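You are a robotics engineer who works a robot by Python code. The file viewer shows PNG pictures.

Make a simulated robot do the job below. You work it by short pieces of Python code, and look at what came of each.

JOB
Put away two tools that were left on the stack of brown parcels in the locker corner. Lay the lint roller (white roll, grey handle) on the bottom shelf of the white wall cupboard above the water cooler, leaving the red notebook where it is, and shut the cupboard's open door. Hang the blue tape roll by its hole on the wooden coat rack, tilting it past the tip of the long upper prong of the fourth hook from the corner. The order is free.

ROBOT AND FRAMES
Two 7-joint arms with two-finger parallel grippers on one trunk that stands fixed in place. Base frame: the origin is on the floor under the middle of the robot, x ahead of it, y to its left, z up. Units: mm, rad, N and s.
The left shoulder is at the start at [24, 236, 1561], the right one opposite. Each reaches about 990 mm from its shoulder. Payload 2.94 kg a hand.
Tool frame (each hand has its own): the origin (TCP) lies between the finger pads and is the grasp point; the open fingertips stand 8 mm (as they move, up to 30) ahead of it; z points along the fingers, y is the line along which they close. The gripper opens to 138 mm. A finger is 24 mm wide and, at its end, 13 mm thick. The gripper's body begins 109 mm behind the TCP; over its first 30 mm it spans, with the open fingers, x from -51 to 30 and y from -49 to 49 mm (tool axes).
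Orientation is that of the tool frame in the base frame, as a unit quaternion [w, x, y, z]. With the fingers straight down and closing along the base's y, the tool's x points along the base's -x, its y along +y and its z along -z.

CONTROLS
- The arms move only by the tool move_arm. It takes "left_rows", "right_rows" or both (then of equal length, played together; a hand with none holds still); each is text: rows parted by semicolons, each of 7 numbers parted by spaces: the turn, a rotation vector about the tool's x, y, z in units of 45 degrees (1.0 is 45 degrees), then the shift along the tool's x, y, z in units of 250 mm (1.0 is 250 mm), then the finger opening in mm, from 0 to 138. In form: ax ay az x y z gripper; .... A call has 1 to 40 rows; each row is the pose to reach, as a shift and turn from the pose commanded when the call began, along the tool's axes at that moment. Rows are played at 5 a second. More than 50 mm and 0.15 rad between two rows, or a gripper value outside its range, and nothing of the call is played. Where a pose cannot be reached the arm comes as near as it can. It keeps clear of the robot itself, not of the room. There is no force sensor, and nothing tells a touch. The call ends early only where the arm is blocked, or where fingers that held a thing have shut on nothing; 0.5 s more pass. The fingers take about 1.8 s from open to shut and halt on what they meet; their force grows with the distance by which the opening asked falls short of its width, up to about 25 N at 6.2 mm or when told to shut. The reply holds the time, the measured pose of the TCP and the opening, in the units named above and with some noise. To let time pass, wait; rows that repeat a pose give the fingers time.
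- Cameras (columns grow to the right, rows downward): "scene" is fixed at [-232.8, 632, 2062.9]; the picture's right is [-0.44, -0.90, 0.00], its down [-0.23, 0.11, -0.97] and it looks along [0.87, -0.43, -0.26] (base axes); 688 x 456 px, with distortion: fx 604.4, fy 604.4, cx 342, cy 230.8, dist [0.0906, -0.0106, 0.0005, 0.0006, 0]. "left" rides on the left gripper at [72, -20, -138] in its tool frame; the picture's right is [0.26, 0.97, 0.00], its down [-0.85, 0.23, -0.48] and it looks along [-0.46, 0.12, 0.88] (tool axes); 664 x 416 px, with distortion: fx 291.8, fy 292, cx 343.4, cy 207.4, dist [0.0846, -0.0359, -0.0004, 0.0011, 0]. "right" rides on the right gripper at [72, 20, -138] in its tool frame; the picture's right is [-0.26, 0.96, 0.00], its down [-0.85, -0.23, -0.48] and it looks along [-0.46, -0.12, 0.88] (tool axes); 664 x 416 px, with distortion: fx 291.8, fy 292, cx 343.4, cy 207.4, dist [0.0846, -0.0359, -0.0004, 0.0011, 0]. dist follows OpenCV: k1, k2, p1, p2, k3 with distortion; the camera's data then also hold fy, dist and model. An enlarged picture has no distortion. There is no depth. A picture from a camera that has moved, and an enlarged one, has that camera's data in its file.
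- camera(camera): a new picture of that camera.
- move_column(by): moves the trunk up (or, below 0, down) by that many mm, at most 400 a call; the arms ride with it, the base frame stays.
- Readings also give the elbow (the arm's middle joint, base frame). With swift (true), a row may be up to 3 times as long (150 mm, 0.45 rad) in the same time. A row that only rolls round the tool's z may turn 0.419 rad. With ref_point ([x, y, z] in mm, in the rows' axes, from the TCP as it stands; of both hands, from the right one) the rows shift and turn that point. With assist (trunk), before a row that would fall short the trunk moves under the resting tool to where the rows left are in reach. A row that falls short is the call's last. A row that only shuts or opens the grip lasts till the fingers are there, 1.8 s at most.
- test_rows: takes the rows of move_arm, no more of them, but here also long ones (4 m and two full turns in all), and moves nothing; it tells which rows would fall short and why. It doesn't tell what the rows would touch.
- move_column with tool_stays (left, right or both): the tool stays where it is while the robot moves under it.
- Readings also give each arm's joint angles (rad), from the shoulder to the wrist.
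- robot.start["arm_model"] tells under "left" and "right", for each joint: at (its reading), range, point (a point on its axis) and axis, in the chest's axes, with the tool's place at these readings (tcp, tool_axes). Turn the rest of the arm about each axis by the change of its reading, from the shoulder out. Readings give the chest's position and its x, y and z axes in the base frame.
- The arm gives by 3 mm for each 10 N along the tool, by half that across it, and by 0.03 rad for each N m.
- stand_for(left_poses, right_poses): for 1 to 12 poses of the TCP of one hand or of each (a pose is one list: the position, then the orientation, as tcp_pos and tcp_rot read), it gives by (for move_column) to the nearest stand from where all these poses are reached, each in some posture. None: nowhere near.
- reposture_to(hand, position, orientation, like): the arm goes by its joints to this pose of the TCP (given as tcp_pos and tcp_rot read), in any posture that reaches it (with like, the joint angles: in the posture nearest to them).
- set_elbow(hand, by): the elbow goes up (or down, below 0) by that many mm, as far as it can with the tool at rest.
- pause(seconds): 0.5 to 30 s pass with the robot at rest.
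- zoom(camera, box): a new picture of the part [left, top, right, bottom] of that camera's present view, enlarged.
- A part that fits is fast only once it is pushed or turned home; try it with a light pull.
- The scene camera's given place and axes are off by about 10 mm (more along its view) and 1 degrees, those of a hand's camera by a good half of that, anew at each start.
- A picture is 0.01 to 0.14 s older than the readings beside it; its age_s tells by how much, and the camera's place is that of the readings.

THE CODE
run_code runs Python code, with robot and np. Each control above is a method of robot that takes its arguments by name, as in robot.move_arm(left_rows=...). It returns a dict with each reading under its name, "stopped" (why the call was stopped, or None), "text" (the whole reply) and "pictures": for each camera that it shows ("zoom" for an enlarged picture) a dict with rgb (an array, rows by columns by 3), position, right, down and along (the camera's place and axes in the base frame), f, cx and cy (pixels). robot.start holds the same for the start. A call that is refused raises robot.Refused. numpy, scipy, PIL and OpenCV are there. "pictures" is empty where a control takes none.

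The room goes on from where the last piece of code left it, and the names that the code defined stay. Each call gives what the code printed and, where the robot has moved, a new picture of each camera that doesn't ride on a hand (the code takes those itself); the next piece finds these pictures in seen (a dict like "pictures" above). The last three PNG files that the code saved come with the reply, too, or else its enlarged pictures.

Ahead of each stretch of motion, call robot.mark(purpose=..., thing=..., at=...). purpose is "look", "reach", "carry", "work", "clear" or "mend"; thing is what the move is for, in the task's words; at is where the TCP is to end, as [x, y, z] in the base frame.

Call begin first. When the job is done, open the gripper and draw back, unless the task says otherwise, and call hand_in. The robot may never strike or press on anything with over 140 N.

Request:
begin()

```text
The code runs in /workdir/runs/start0.
time: 0.0
left_tcp_pos: [361.9, 360.6, 1838.0]
left_tcp_rot: [0.0, 0.0, 1.0, 0.0]
left_width: 138.0
left_joint angles: [2.946, 0.354, 2.155, 1.215, 0.325, 2.011, 2.248]
left_elbow: [114.8, 174.0, 1920.1]
right_tcp_pos: [353.8, -2.7, 1837.8]
right_tcp_rot: [0.0, 0.0, 1.0, 0.0]
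right_width: 137.9
right_joint angles: [2.868, 0.628, -1.895, 1.045, 2.861, -2.011, 1.03]
right_elbow: [138.3, -223.7, 1918.7]
trunk travel left (down, up): [-691.0, 44.0]
chest position: [0.1, 1.4, 1520.0]
chest axes: [[1.0, -0.0002, -0.0007], [0.0002, 1.0, -0.0001], [0.0007, 0.0001, 1.0]]
at 0 s; pictures: scene
```

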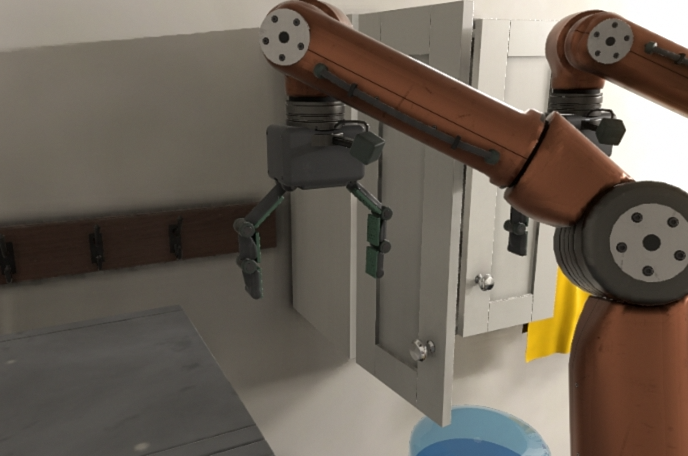

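```python
import json
from PIL import Image
print({k:(v if k not in('pictures',) else None) for k,v in robot.start.items()})
for c in ['left','right','scene']:
    r=robot.camera(camera=c)
    p=r['pictures'][c]
    print({k:v for k,v in p.items() if k!='rgb'})
    Image.fromarray(p['rgb']).resize((p['rgb'].shape[1]*2,p['rgb'].shape[0]*2),Image.LANCZOS).save(f'{c}0.png')
```

```text
{'stopped': None, 'text': 'time: 0.0\nleft_tcp_pos: [361.9, 360.6, 1838.0]\nleft_tcp_rot: [0.0, 0.0, 1.0, 0.0]\nleft_width: 138.0\nleft_joint angles: [2.946, 0.354, 2.155, 1.215, 0.325, 2.011, 2.248]\nleft_elbow: [114.8, 174.0, 1920.1]\nright_tcp_pos: [353.8, -2.7, 1837.8]\nright_tcp_rot: [0.0, 0.0, 1.0, 0.0]\nright_width: 137.9\nright_joint angles: [2.868, 0.628, -1.895, 1.045, 2.861, -2.011, 1.03]\nright_elbow: [138.3, -223.7, 1918.7]\ntrunk travel left (down, up): [-691.0, 44.0]\nchest position: [0.1, 1.4, 1520.0]\nchest axes: [[1.0, -0.0002, -0.0007], [0.0002, 1.0, -0.0001], [0.0007, 0.0001, 1.0]]', 'time': 0.0, 'left_tcp_pos': [361.9, 360.6, 1838.0], 'left_tcp_rot': [0.0, 0.0, 1.0, 0.0], 'left_width': 138.0, 'left_joint angles': [2.946, 0.354, 2.155, 1.215, 0.325, 2.011, 2.248], 'left_elbow': [114.8, 174.0, 1920.1], 'right_tcp_pos': [353.8, -2.7, 1837.8], 'right_tcp_rot': [0.0, 0.0, 1.0, 0.0], 'right_width': 137.9, 'right_joint angles': [2.868, 0.628, -1.895, 1.045, 2.861, -2.011, 1.03], 'right_elbow': [138.3, -223.7, 1918.7], 'trunk travel left (down, up)': [-691.0, 44.0], 'chest position': [0.1, 1.4, 1520.0], 'chest axes': [[1.0, -0.0002, -0.0007], [0.0002, 1.0, -0.0001], [0.0007, 0.0001, 1.0]], 'pictures': None, 'arm_model': {'left': {'at': [2.94664, 0.35483, 2.15531, 1.21527, 0.3255, 2.00992, 2.24746], 'range': [[-1.15192, 2.96706], [-0.40143, 2.56563], [-2.56563, 2.56563], [0.03491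, 2.51327], [-2.86234, 2.86234], [-2.00713, 2.00713], [-3.00197, 3.00197]], 'point': [[19.7, 174.7, 0.2], [24.0, 235.9, 41.5], [45.7, 209.2, 148.5], [113.2, 173.7, 401.2], [175.7, 235.4, 475.5], [359.9, 360.1, 575.7], [359.9, 360.1, 520.7]], 'axis': [[0.0001, -0.9553, -0.2956], [-0.9811, -0.0573, 0.1849], [-0.1932, 0.2372, -0.9521], [-0.8241, 0.4874, 0.2887], [-0.5665, -0.7053, -0.4263], [-0.7795, 0.6264, -0.0006], [-0.0012, -0.0006, 1.0]], 'slides': [False, False, False, False, False, False, False], 'tcp': [360.2, 360.3, 318.7], 'tool_axes': [[-1.0, 0.0004, -0.0012], [0.0004, 1.0, 0.0006], [0.0012, 0.0006, -1.0]]}, 'right': {'at': [2.86723, 0.62849, -1.89613, 1.04615, 2.8599, -2.00992, 1.02887], 'range': [[-1.15192, 2.96706], [-0.40143, 2.56563], [-2.56563, 2.56563], [0.03491, 2.51327], [-2.86234, 2.86234], [-2.00713, 2.00713], [-3.00197, 3.00197]], 'point': [[19.7, -175.1, 0.1], [25.6, -236.4, 41.1], [54.4, -240.8, 149.6], [134.0, -221.9, 400.6], [186.4, -151.9, 475.3], [352.0, -3.5, 575.5], [352.1, -3.5, 520.5]], 'axis': [[-0.0001, -0.9554, 0.2954], [0.9627, -0.08, -0.2586], [0.2562, -0.0391, 0.9658], [-0.8842, 0.3942, 0.2505], [0.4663, 0.7751, 0.4263], [0.8567, -0.5159, 0.0009], [0.0014, 0.0005, -1.0]], 'slides': [False, False, False, False, False, False, False], 'tcp': [352.4, -3.3, 318.5], 'tool_axes': [[-1.0, 0.0002, -0.0014], [0.0002, 1.0, 0.0005], [0.0014, 0.0005, -1.0]]}}}
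{'position': array([ 288.2,  341.4, 1976.1]), 'right': array([-2.615e-01,  9.652e-01,  9.000e-04]), 'down': array([0.8481, 0.2293, 0.4779]), 'along': array([ 0.4609,  0.1258, -0.8785]), 'f': 291.8, 'cx': 343.4, 'cy': 207.4, 'fy': 292.0, 'dist': array([ 0.0846, -0.0359, -0.0004,  0.0011,  0.    ]), 'model': 'radial', 'age_s': 0.029}
{'position': array([ 280.8,   16.4, 1975.9]), 'right': array([0.2617, 0.9652, 0.0011]), 'down': array([ 0.849 , -0.2308,  0.4754]), 'along': array([ 0.4591, -0.1235, -0.8798]), 'f': 291.8, 'cx': 343.4, 'cy': 207.4, 'fy': 292.0, 'dist': array([ 0.0846, -0.0359, -0.0004,  0.0011,  0.    ]), 'model': 'radial', 'age_s': 0.038}
{'position': array([-232.8,  632. , 2062.9]), 'right': array([-0.4433, -0.8964,  0.    ]), 'down': array([-0.2322,  0.1148, -0.9659]), 'along': array([ 0.8658, -0.4282, -0.259 ]), 'f': 604.4, 'cx': 342.0, 'cy': 230.8, 'fy': 604.4, 'dist': array([ 0.0906, -0.0106,  0.0005,  0.0006,  0.    ]), 'model': 'radial', 'age_s': 0.024}
at 0 s; pictures: left0.png, right0.png, scene0.png
```

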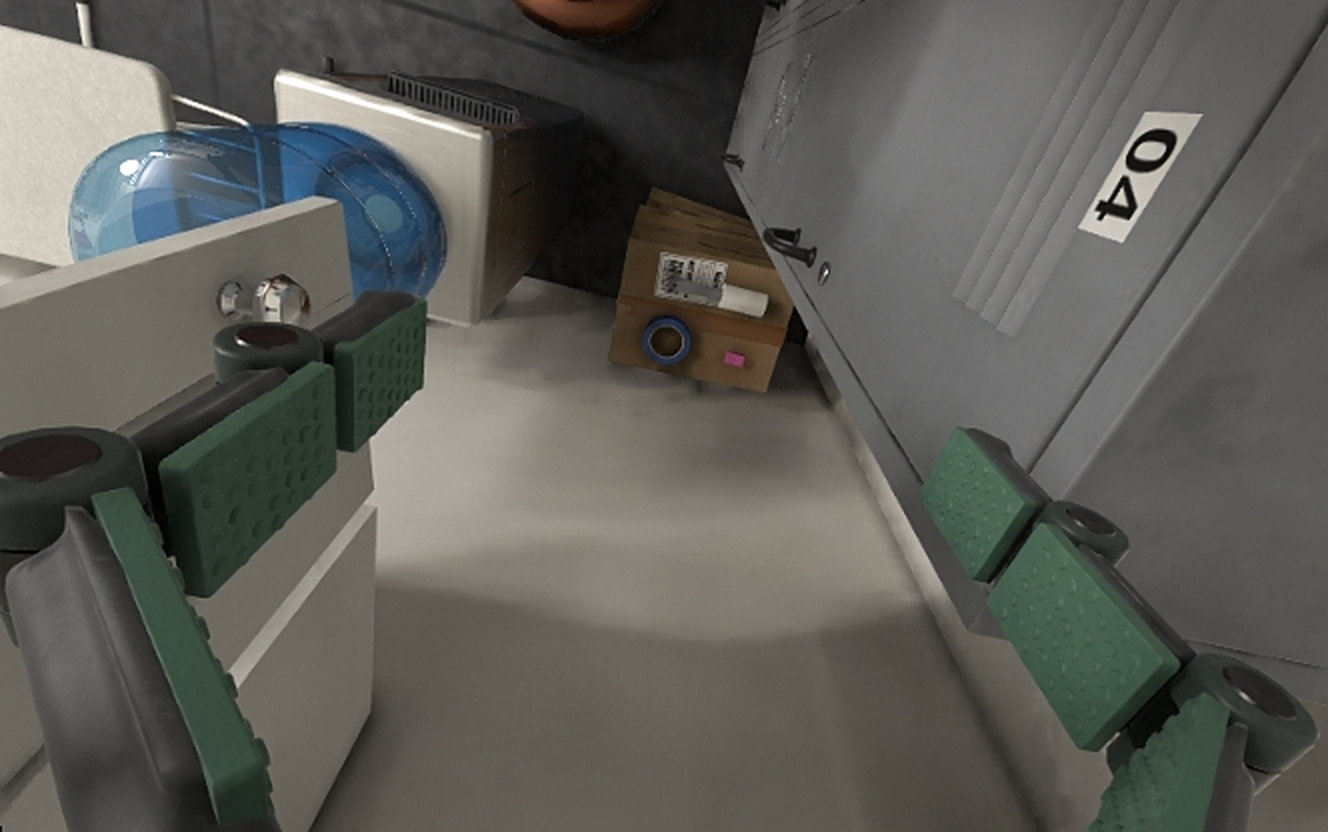

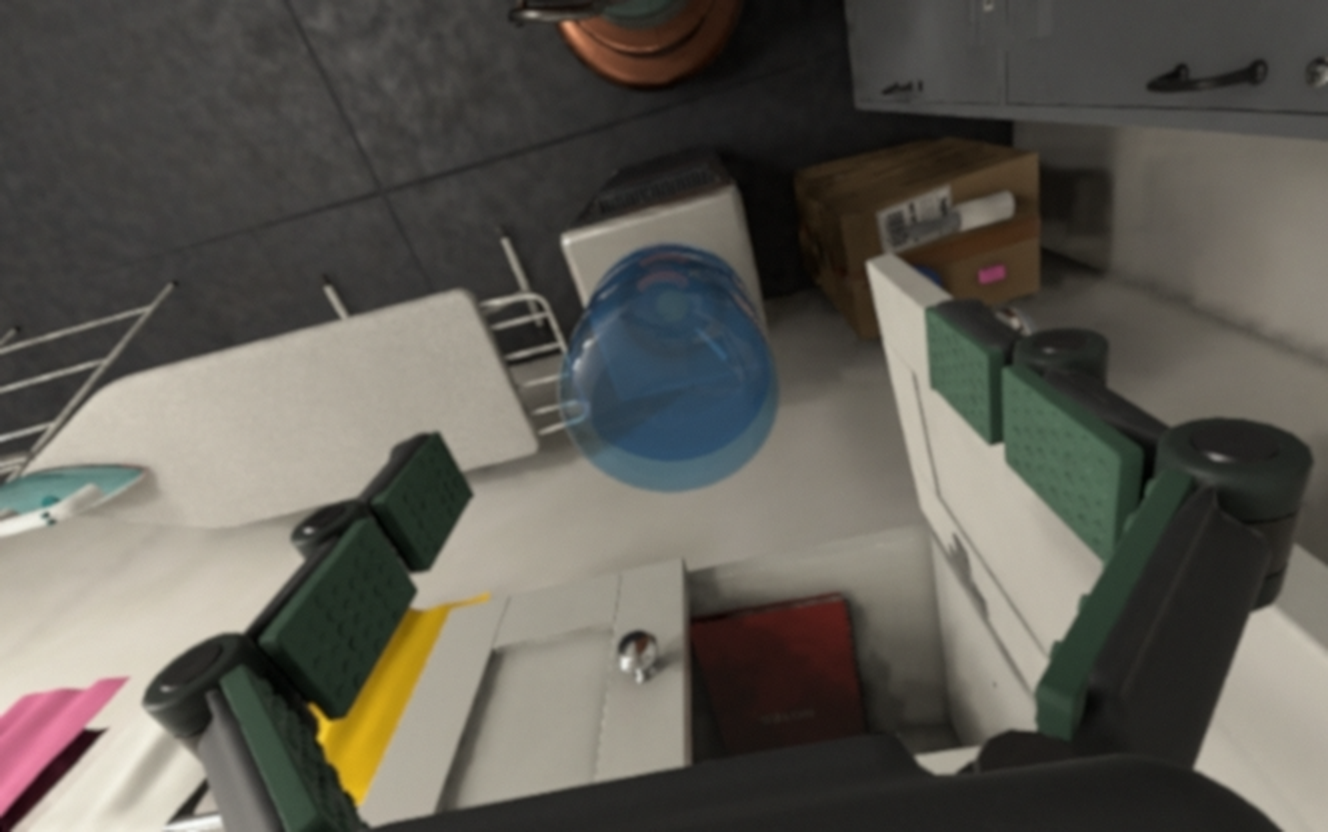

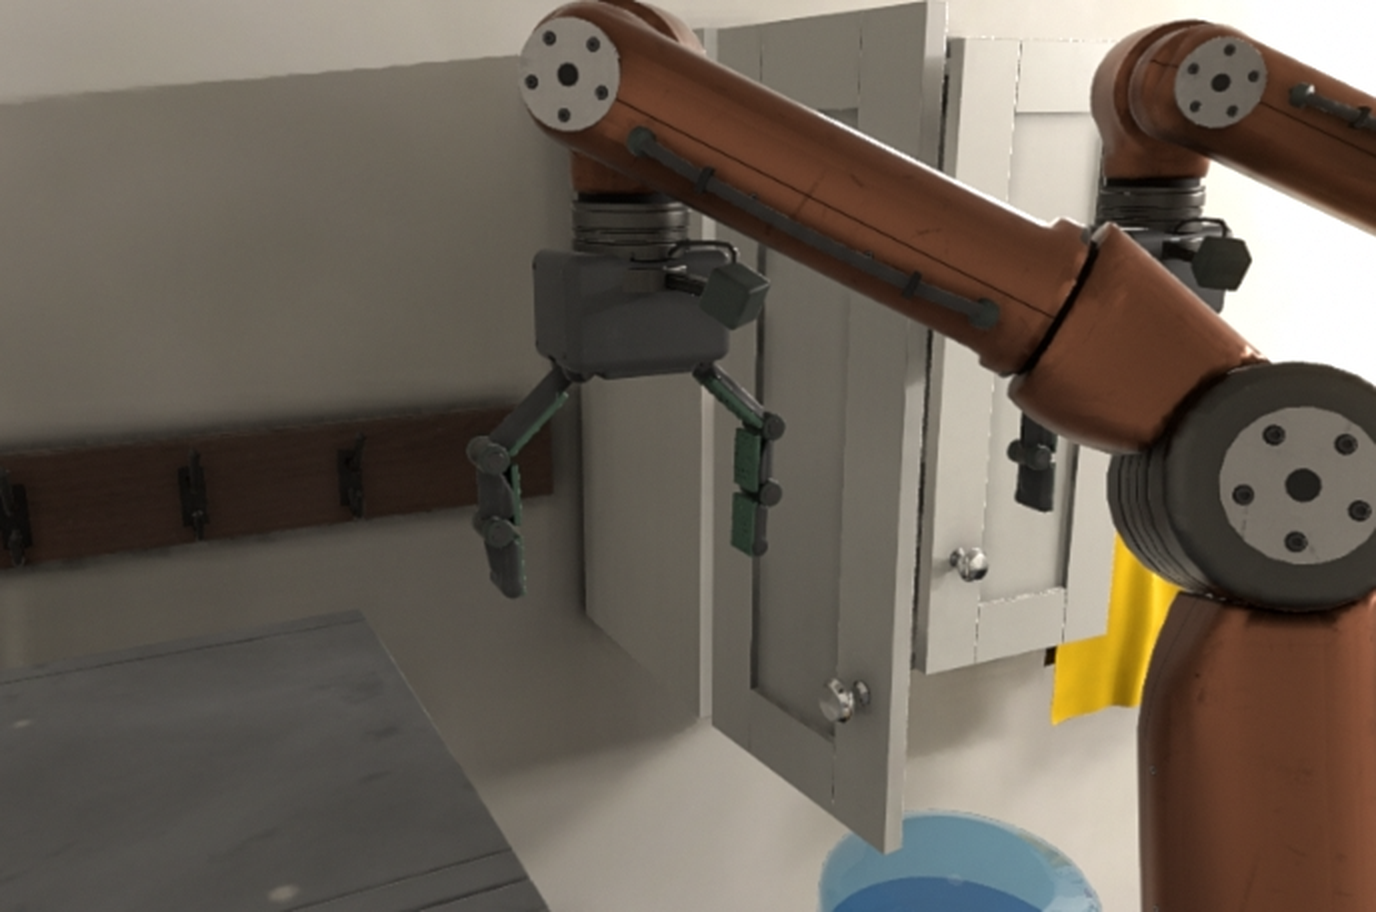

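```python
import cv2
from scipy.spatial.transform import Rotation as Rot
P0={c:robot.camera(camera=c)['pictures'][c] for c in ['left','right','scene']}
def Kof(p): return np.array([[p['f'],0,p['cx']],[0,p.get('fy',p['f']),p['cy']],[0,0,1.]])
def Dof(p): return np.array(p.get('dist',np.zeros(5)),float) if p.get('dist') is not None else np.zeros(5)
def Rof(p): return np.array([p['right'],p['down'],p['along']],float)
def ray(p,u,v):
    n=cv2.undistortPoints(np.array([[[u,v]]],float),Kof(p),Dof(p))[0,0]
    d=Rof(p).T@np.array([n[0],n[1],1.]); return np.array(p['position'],float),d/np.linalg.norm(d)
def proj(p,X):
    X=np.atleast_2d(np.array(X,float)); c=(X-np.array(p['position']))@Rof(p).T
    uv,_=cv2.projectPoints(c,np.zeros(3),np.zeros(3),Kof(p),Dof(p)); return uv[:,0,:]
def tri(*obs):
    A=np.zeros((3,3));b=np.zeros(3);rs=[]
    for p,u,v in obs:
        o,d=ray(p,u,v);M=np.eye(3)-np.outer(d,d);A+=M;b+=M@o;rs.append((o,d,M))
    X=np.linalg.solve(A,b); return X.round(1),[round(float(np.linalg.norm(M@(X-o))),1) for o,d,M in rs]
def onplane(p,u,v,ax,val):
    o,d=ray(p,u,v); return (o+d*(val-o[ax])/d[ax]).round(1)
def zoom(c,box,name=None):
    r=robot.zoom(camera=c,box=box); p=r['pictures']['zoom']
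    if name: Image.fromarray(p['rgb']).save(name)
    return p
Z1=zoom('scene',[0,180,200,310],'z1.png')
Z2=zoom('left',[295,85,415,205],'z2.png')
Z3=zoom('right',[410,55,540,175],'z3.png')
for z in (Z1,Z2,Z3): print({k:(v if k!='rgb' else v.shape) for k,v in z.items()})
```

```text
{'position': array([-232.8,  632. , 2062.9]), 'right': array([-0.4433, -0.8964,  0.    ]), 'down': array([-0.2322,  0.1148, -0.9659]), 'along': array([ 0.8658, -0.4282, -0.259 ]), 'f': 2114.3, 'cx': 1174.0, 'cy': 176.8, 'age_s': 0.024, 'rgb': (452, 688, 3)}
{'position': array([ 288.2,  341.4, 1976.1]), 'right': array([-2.615e-01,  9.652e-01,  9.000e-04]), 'down': array([0.8481, 0.2293, 0.4779]), 'along': array([ 0.4609,  0.1258, -0.8785]), 'f': 1024.5, 'cx': 291.8, 'cy': 423.3, 'age_s': 0.029, 'rgb': (415, 664, 3)}
{'position': array([ 280.8,   16.4, 1975.9]), 'right': array([0.2617, 0.9652, 0.0011]), 'down': array([ 0.849 , -0.2308,  0.4754]), 'along': array([ 0.4591, -0.1235, -0.8798]), 'f': 1031.4, 'cx': -119.6, 'cy': 525.7, 'age_s': 0.038, 'rgb': (415, 664, 3)}
at 0 s; pictures: z1.png, z2.png, z3.png
```

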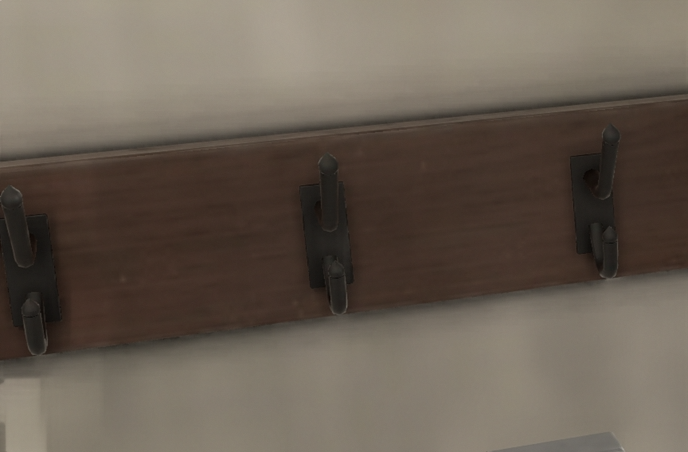

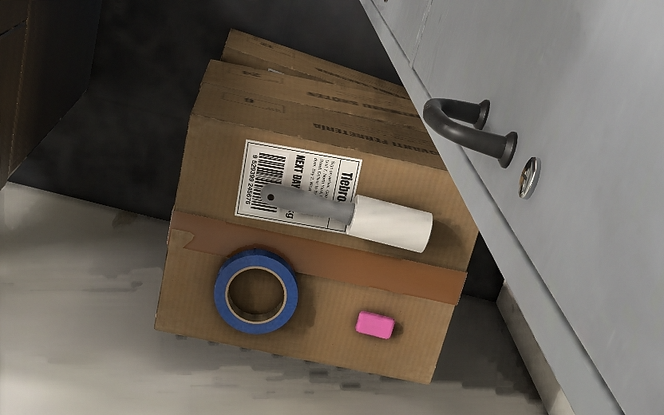

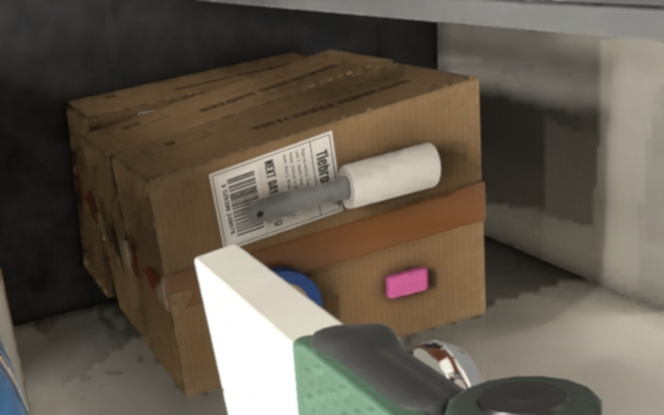

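```python
print('hole',tri((Z2,270,197),(Z3,260,213)))
print('eraser',tri((Z2,375,324),(Z3,407,283)))
print('label c1',tri((Z2,246,139),(Z3,209,174)))
print('label c2',tri((Z2,362,159),(Z3,332,131)))
print('label c3',tri((Z2,235,215),(Z3,224,247)))
print('box far left',tri((Z2,430,383),(Z3,485,313)))
print('box near right',tri((Z2,191,114),(Z3,148,180)))
print('roller end',tri((Z2,430,233),(Z3,438,164)))
print('roller start',tri((Z2,352,215),(Z3,345,186)))
L,Rr,S=P0['left'],P0['right'],P0['scene']
print('door knob open',tri((L,283/2,301/2),(S,836/2,700/2)))
print('door knob open',tri((L,283/2,301/2),(S,836/2,700/2),(Rr,1012/2,322/2)))
print('closed knob',tri((Rr,638/2,655/2),(S,970/2,565/2)))
print('door bottom free corner outer',tri((L,339/2,201/2),(S,886/2,853/2),(Rr,890/2,254/2)))
print('door bottom free corner inner',tri((L,320/2,196/2),(S,901/2,847/2),(Rr,867/2,261/2)))
print('closed door bottom left corner',tri((S,926/2,673/2),(Rr,683/2,559/2)))
print('cupboard side bottom back',tri((S,587/2,612/2),(L,372/2,710/2)))
print('cupboard side bottom front',tri((S,701/2,716/2),(L,376/2,507/2)))
print('locker top corner',tri((S,360/2,610/2),(L,970/2,630/2)))
```

```text
hole (array([675. , 416.8, 617.4]), [1.3, 1.3])
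eraser (array([837. , 619.2, 564.8]), [3.0, 3.0])
label c1 (array([616.9, 367.5, 583.6]), [2.0, 2.0])
label c2 (array([604.8, 526.7, 577.8]), [3.6, 3.6])
label c3 (array([722. , 378.2, 575.6]), [1.0, 1.0])
box far left (array([922.2, 738.5, 534.5]), [3.4, 3.4])
box near right (array([602.8, 289.2, 588.3]), [1.7, 1.7])
roller end (array([672.7, 643.7, 606.2]), [4.6, 4.6])
roller start (array([677.4, 534.5, 590. ]), [1.2, 1.2])
door knob open (array([ 441.2,  168.4, 1668.1]), [6.4, 6.4])
door knob open (array([ 441.9,  164.3, 1662.6]), [5.1, 9.2, 6.6])
closed knob (array([ 652.7, -122.5, 1653. ]), [3.2, 3.2])
door bottom free corner outer (array([ 418.8,  133.9, 1544.5]), [4.8, 7.0, 2.5])
door bottom free corner inner (array([ 420.1,  119.2, 1543. ]), [4.0, 7.3, 3.7])
closed door bottom left corner (array([ 667.9,  -89. , 1537.9]), [4.2, 4.2])
cupboard side bottom back (array([ 970.9,  160.9, 1540.8]), [1.0, 1.0])
cupboard side bottom front (array([ 684.1,  158.1, 1540.3]), [2.5, 2.5])
locker top corner (array([ 449.1,  507.8, 1796.2]), [2.3, 2.3])
at 0 s; pictures: none, as the robot has not moved
```

```python
for n,(u,v) in dict(h_a=(32,268),h_b=(326,235),h_c=(594,202)).items():
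    print(n,onplane(Z1,u,v,0,950))
print('rack end',onplane(S,553/2,495/2,0,950),onplane(S,553/2,410/2,0,950))
print('room corner floor (left cam)',onplane(L,805/2,342/2,2,0))
print('room corner floor (right cam)',onplane(Rr,1110/2,272/2,2,0),onplane(Rr,1015/2,150/2,2,0))
print('wall base',onplane(L,527/2,277/2,2,0),onplane(L,610/2,297/2,2,0),onplane(Rr,770/2,297/2,2,0))
print('locker bottom corner',onplane(L,724/2,165/2,2,0),onplane(Rr,855/2,108/2,2,0),onplane(Rr,845/2,5/2,2,0))
print('cooler top front right',tri((L,277/2,70/2),(Rr,560/2,235/2)))
print('cooler top front left',tri((L,490/2,132/2),(Rr,737/2,183/2)))
Z4=zoom('left',[330,130,664,416],'z1.png')
Z5=zoom('right',[300,240,520,400],'z2.png')
Z6=zoom('scene',[190,180,330,300],'z3.png')
```

```text
h_a [ 950.   697.8 1738.2]
h_b [ 950.   557.3 1737.2]
h_c [ 950.   414.7 1737.9]
rack end [ 950.   204.5 1690.5] [ 950.   201.7 1784. ]
room corner floor (left cam) [927.  956.4   0. ]
room corner floor (right cam) [1161.9 1223.     0. ] [697.2 928.4   0. ]
wall base [954.1 -36.9   0. ] [947.  246.6   0. ] [941.2 137.2   0. ]
locker bottom corner [447.5 505.4   0. ] [452.9 483.6   0. ] [202.5 484.9   0. ]
cooler top front right (array([ 427.8, -246.4,  943.5]), [1.7, 1.7])
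cooler top front left (array([423.4,  63.1, 954.1]), [0.0, 0.0])
at 0 s; pictures: z1.png, z2.png, z3.png
```

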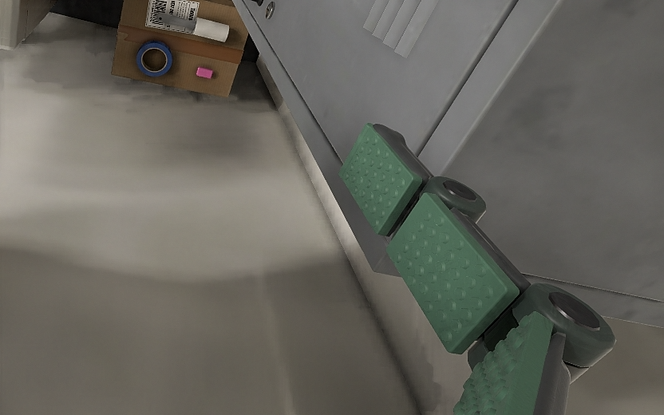

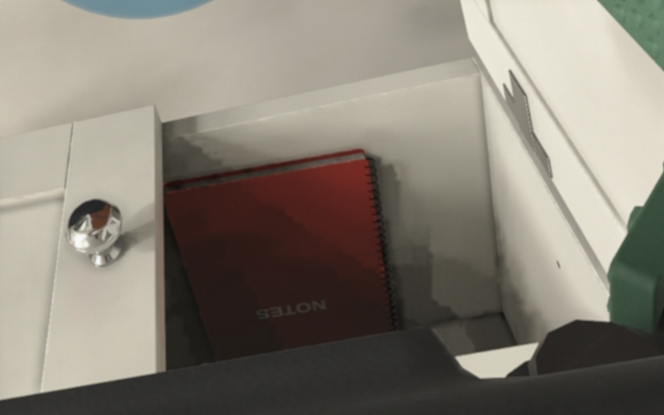

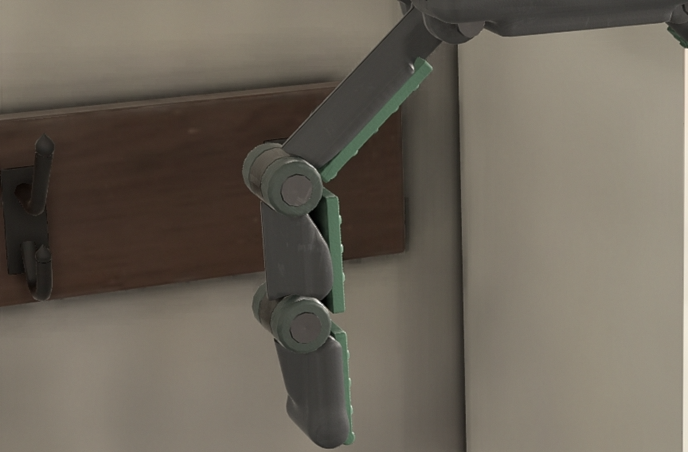

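```python
import time
zs=1558
for n,(u,v,z) in dict(shelf_front_left=(478,72,zs),shelf_front_left_low=(473,58,1540),shelf_front_r=(165,140,zs),nb_fl=(368,160,zs+12),nb_fr=(167,192,zs+12),nb_bl=(398,330,zs+12),shelf_back_left=(502,312,zs),back2=(435,322,zs)).items():
    print(n,onplane(Z5,u,v,2,z))
for n,(u,v,z) in dict(tape_c=(256,294,605),tape_l=(214,294,605),tape_r=(298,294,605),hole_l=(227,294,605),hole_r=(285,294,605),handle_end=(260,196,600),roll_end=(429,232,600),roll_s=(352,215,600),roll_w1=(395,205,600),roll_w2=(387,243,600)).items():
    print(n,onplane(Z2,u,v,2,z))
def quat(R):
    q=Rot.from_matrix(R).as_quat(); return [float(q[3]),float(q[0]),float(q[1]),float(q[2])]
def Rq(q): return Rot.from_quat([q[1],q[2],q[3],q[0]]).as_matrix()
def frame(z,y):
    z=np.array(z,float);z/=np.linalg.norm(z);y=np.array(y,float);y-=z*(y@z);y/=np.linalg.norm(y);return np.column_stack([np.cross(y,z),y,z])
for pos,R in [([675,470,600],frame([0,0,-1],[-1,0,0])),([675,470,600],frame([0,.7,-.7],[-1,0,0])),([800,430,600],frame([0,0,-1],[0,1,0])),([770,430,600],frame([.7,0,-.7],[0,1,0]))]:
    t=time.time();r=robot.stand_for(left_poses=[list(pos)+quat(R)]);print(r['text'],time.time()-t)
print(r)
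```

```text
shelf_front_left [ 673.7  135.6 1558. ]
shelf_front_left_low [ 676.9  138.3 1540. ]
shelf_front_r [ 677.9  -87.2 1558. ]
nb_fl [ 723.1   50.5 1570. ]
nb_fr [ 716.5  -96.1 1570. ]
nb_bl [ 922.9   47.6 1570. ]
shelf_back_left [ 940.7  135.9 1558. ]
back2 [ 939.3   80.2 1558. ]
tape_c [818.3 433.6 605. ]
tape_l [834.  375.8 605. ]
tape_r [802.7 491.4 605. ]
hole_l [829.1 393.7 605. ]
hole_r [807.5 473.5 605. ]
handle_end [680.7 404.2 600. ]
roll_end [668.7 643.2 600. ]
roll_s [673.4 533.1 600. ]
roll_w1 [644.6 585.9 600. ]
roll_w2 [699.  591.8 600. ]
by: -600.0 0.21563196182250977
by: -600.0 0.17893433570861816
by: -600.0 0.1828782558441162
by: -500.0 0.18098139762878418
{'stopped': None, 'text': 'by: -500.0', 'by': -500.0, 'pictures': {}}
at 0 s; pictures: scene
```

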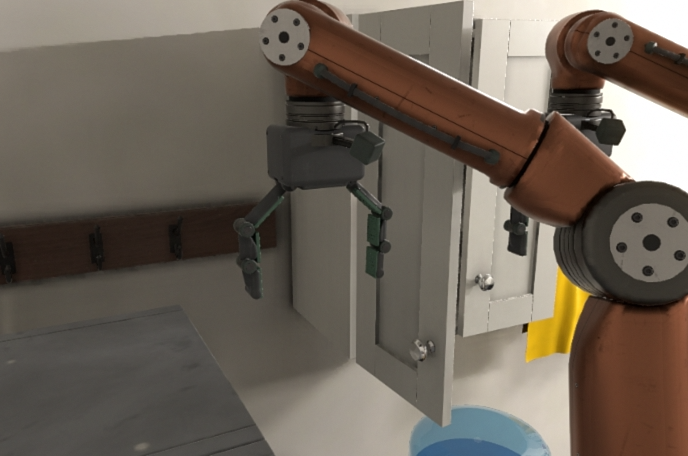

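```python
AM=robot.start['arm_model']
def fk(hand,q,cp,cR):
    m=AM[hand];R=np.eye(3);t=np.zeros(3);pts=[];axs=[]
    for i in range(7):
        p=R@np.array(m['point'][i])+t;a=R@np.array(m['axis'][i]);a/=np.linalg.norm(a)
        pts.append(p);axs.append(a)
        Q=Rot.from_rotvec(a*(q[i]-m['at'][i])).as_matrix()
        R=Q@R;t=Q@(t-p)+p
    tcp=R@np.array(m['tcp'])+t;TR=R@np.array(m['tool_axes']).T
    return cR@tcp+cp,cR@TR,np.array(pts)@cR.T+cp,np.array(axs)@cR.T
st=robot.start
cp0=np.array(st['chest position']);cR0=np.array(st['chest axes']).T
for h in('left','right'):
    p,R,pts,axs=fk(h,st[h+'_joint angles'],cp0,cR0);print(p,quat(R))
    p,R,pts,axs=fk(h,np.zeros(7),np.zeros(3),np.eye(3));print(p.round(1),R.round(2),pts.round(1),axs.round(2),sep='\n')
Rd=frame([0,0,-1],[0,1,0])
for x in (0,300,600,800):
    out=[]
    for z in range(900,-100,-50):
        out.append(robot.stand_for(left_poses=[[x,330,z]+quat(Rd)])['by'])
    print(x,out)
```

```text
[ 360.49953864  361.39591039 1838.36523688] [-0.0004912934327683232, -0.00020236899851193066, 0.9999997241079257, 0.0005190969308902099]
[  20.1  314.3 -976.8]
[[-1.  0.  0.]
 [ 0.  1.  0.]
 [-0.  0. -1.]]
[[ 1.970e+01  1.747e+02  2.000e-01]
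 [ 1.960e+01  2.487e+02  3.000e-01]
 [ 1.970e+01  2.486e+02 -1.121e+02]
 [ 5.140e+01  2.486e+02 -3.742e+02]
 [ 1.980e+01  2.486e+02 -4.848e+02]
 [ 1.990e+01  3.142e+02 -7.198e+02]
 [ 2.000e+01  3.142e+02 -7.748e+02]]
[[ 0.   -0.96 -0.3 ]
 [ 1.    0.    0.  ]
 [-0.   -0.    1.  ]
 [ 0.   -1.   -0.  ]
 [-0.   -0.    1.  ]
 [ 0.   -1.   -0.  ]
 [-0.   -0.    1.  ]]
[ 3.51917323e+02 -1.47378190e+00  1.83871310e+03] [0.00024148958208002294, -4.803049083059272e-05, 0.9999998850450564, 0.0004114434682886713]
[  19.9 -314.3 -976.9]
[[-1.  0.  0.]
 [ 0.  1.  0.]
 [-0.  0. -1.]]
[[ 1.970e+01 -1.751e+02  1.000e-01]
 [ 1.970e+01 -2.491e+02  1.000e-01]
 [ 1.970e+01 -2.491e+02 -1.123e+02]
 [ 5.160e+01 -2.490e+02 -3.743e+02]
 [ 1.990e+01 -2.490e+02 -4.849e+02]
 [ 1.990e+01 -3.143e+02 -7.199e+02]
 [ 1.990e+01 -3.144e+02 -7.749e+02]]
[[-0.   -0.96  0.3 ]
 [-1.    0.   -0.  ]
 [ 0.    0.   -1.  ]
 [-0.   -1.   -0.  ]
 [ 0.    0.   -1.  ]
 [-0.   -1.   -0.  ]
 [ 0.    0.   -1.  ]]
0 [0.0, 0.0, 0.0, 0.0, -100.0, -100.0, -200.0, -200.0, -300.0, -300.0, -400.0, -400.0, -500.0, -500.0, None, None, None, None, None, None]
300 [0.0, 0.0, 0.0, -100.0, -100.0, -200.0, -200.0, -300.0, -300.0, -400.0, -400.0, -500.0, -500.0, -500.0, -600.0, -600.0, -600.0, -600.0, None, None]
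600 [-300.0, -300.0, -400.0, -400.0, -400.0, -400.0, -500.0, -500.0, -500.0, -600.0, -600.0, -600.0, -600.0, -600.0, -600.0, None, None, None, None, None]
800 [-600.0, -600.0, -600.0, -600.0, -600.0, -600.0, -600.0, -600.0, -600.0, -600.0, None, None, None, None, None, None, None, None, None, None]
at 0 s; pictures: scene
```

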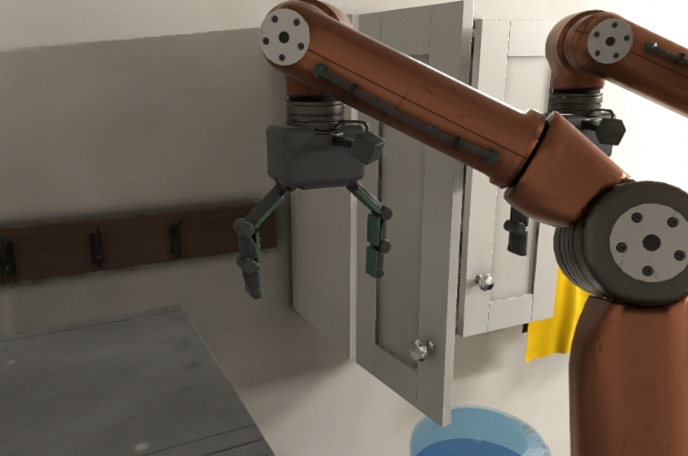

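```python
from scipy.optimize import least_squares
cache={}
def by(x,z):
    k=(round(x),round(z))
    if k not in cache:
        b=robot.stand_for(left_poses=[[k[0],300,k[1]]+quat(Rd)])['by'];cache[k]=-9999 if b is None else b
    return cache[k]
res={}
for lev,xs in ((-100,(0,200,400,550)),(-400,(0,200,400,550,650)),(-500,(0,200,400,550,650)),(-600,(200,300,400,550,700,800,850)),(-691,(300,400,550,700,800,850))):
    pts=[]
    for x in xs:
        hi,lo=(1100 if lev>-500 else 800),-150
        if by(x,hi)<lev: continue
        while hi-lo>6:
            m=(hi+lo)/2
            if by(x,m)>=lev: hi=m
            else: lo=m
        pts.append((x,hi+257,by(x,hi)))
    pts=np.array(pts)
    f=least_squares(lambda c:np.hypot(pts[:,0]-c[0],pts[:,1]-c[1])-c[2],[0,1200,700])
    print(lev,pts.round().tolist(),f.x.round(),f.fun.round())
print(set(cache.values()))
```

```text
-100 [[200.0, 898.0, -100.0], [400.0, 1005.0, -100.0], [550.0, 1191.0, -100.0]] [  27. 1461.  589.] [ 0. -0.  0.]
-400 [[200.0, 581.0, -400.0], [400.0, 669.0, -400.0], [550.0, 810.0, -400.0], [650.0, 1020.0, -400.0]] [  61. 1174.  609.] [ 0. -1.  0. -0.]
-500 [[0.0, 478.0, -500.0], [200.0, 471.0, -500.0], [400.0, 541.0, -500.0], [550.0, 656.0, -500.0], [650.0, 808.0, -500.0]] [ 116. 1054.  588.] [-0.  1. -2.  1. -0.]
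-600 [[200.0, 259.0, -600.0], [300.0, 270.0, -600.0], [400.0, 300.0, -600.0], [550.0, 374.0, -600.0], [700.0, 511.0, -600.0], [800.0, 675.0, -600.0]] [165. 949. 691.] [-0.  1. -1.  1. -0.  0.]
-691 [[300.0, 270.0, -600.0], [400.0, 300.0, -600.0], [550.0, 374.0, -600.0], [700.0, 511.0, -600.0], [800.0, 675.0, -600.0]] [163. 952. 695.] [ 1. -1.  1. -0. -0.]
{0.0, -600.0, -500.0, -400.0, -9999, -300.0, -200.0, -100.0}
at 0 s; pictures: scene
```

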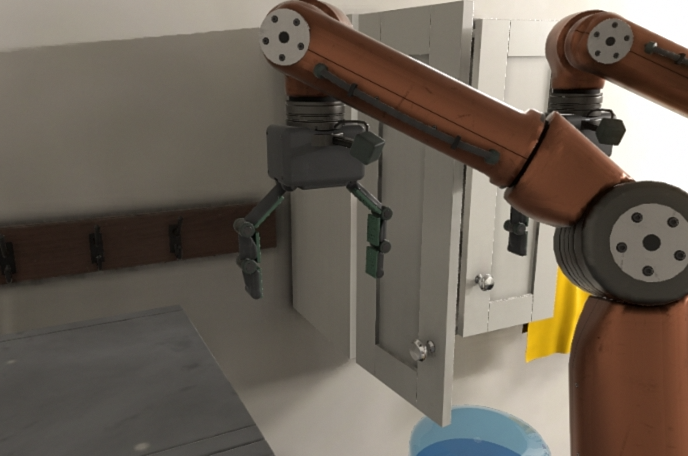

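```python
print('bottle',tri((Rr,668/2,385/2),(S,960/2,885/2)),tri((Rr,668/2,385/2),(L,200/2,225/2)))
print('mid shelf edge',onplane(Z5,500,349,0,685),onplane(Z5,500,349,0,700))
print('cupboard top',onplane(S,948/2,38/2,0,662),onplane(S,925/2,3/2,0,420))
print('closed door right bottom',onplane(S,1108/2,634/2,0,662))
print('locker handle',tri((L,775/2,240/2),(Rr,1165/2,85/2)), 'lock',tri((L,824/2,273/2),(Rr,1320/2,73/2)))
# hook shape from three equal hooks
def shifted(p,dy):
    q=dict(p);q['position']=np.array(p['position'])+[0,dy,0];return q
pl=[onplane(Z1,u,v,0,950) for u,v in((30,270),(326,235),(594,202))]
print(pl)
V=[shifted(Z1,pl[2][1]-p[1]) for p in pl]
print('tip',tri((V[0],12,196),(V[1],328,163),(V[2],612,133)))
print('knee',tri((V[0],24,258),(V[1],329,223),(V[2],604,190)))
print('low tip',tri((V[0],30,306),(V[1],336,269),(V[2],610,235)))
r=robot.test_rows(left_rows='0 0 0 -0.5 0 1 138; 0 0 0 -1 0 2 138');print(r)
Z7=zoom('scene',[230,0,420,300],'z1.png')
Z8=zoom('left',[315,115,395,190],'z2.png')
```

```text
bottle (array([ 569. ,  -73.5, 1360. ]), [12.6, 12.6]) (array([ 532.9,  -74.6, 1388.1]), [11.7, 11.7])
mid shelf edge [ 685.    81.6 1738.3] [ 700.    84.1 1729.5]
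cupboard top [ 662.   -63.  2141.5] [ 420.   144.1 2139.7]
closed door right bottom [ 662. -319. 1543.]
locker handle (array([ 406.3,  479.8, 1278. ]), [1.5, 1.5]) lock (array([ 403.5,  509.1, 1412. ]), [3.8, 3.8])
[array([ 950. ,  698.8, 1737.3]), array([ 950. ,  557.3, 1737.2]), array([ 950. ,  414.7, 1737.9])]
tip (array([ 887. ,  414.1, 1792.1]), [0.0, 0.1, 0.1])
knee (array([ 917.6,  414.7, 1752.7]), [0.0, 0.3, 0.3])
low tip (array([ 909.7,  414.5, 1729.5]), [0.5, 0.4, 0.4])
{'stopped': None, 'text': 'every row is in reach', 'every row is in reach': '', 'pictures': {}}
at 0 s; pictures: scene, z1.png, z2.png
```

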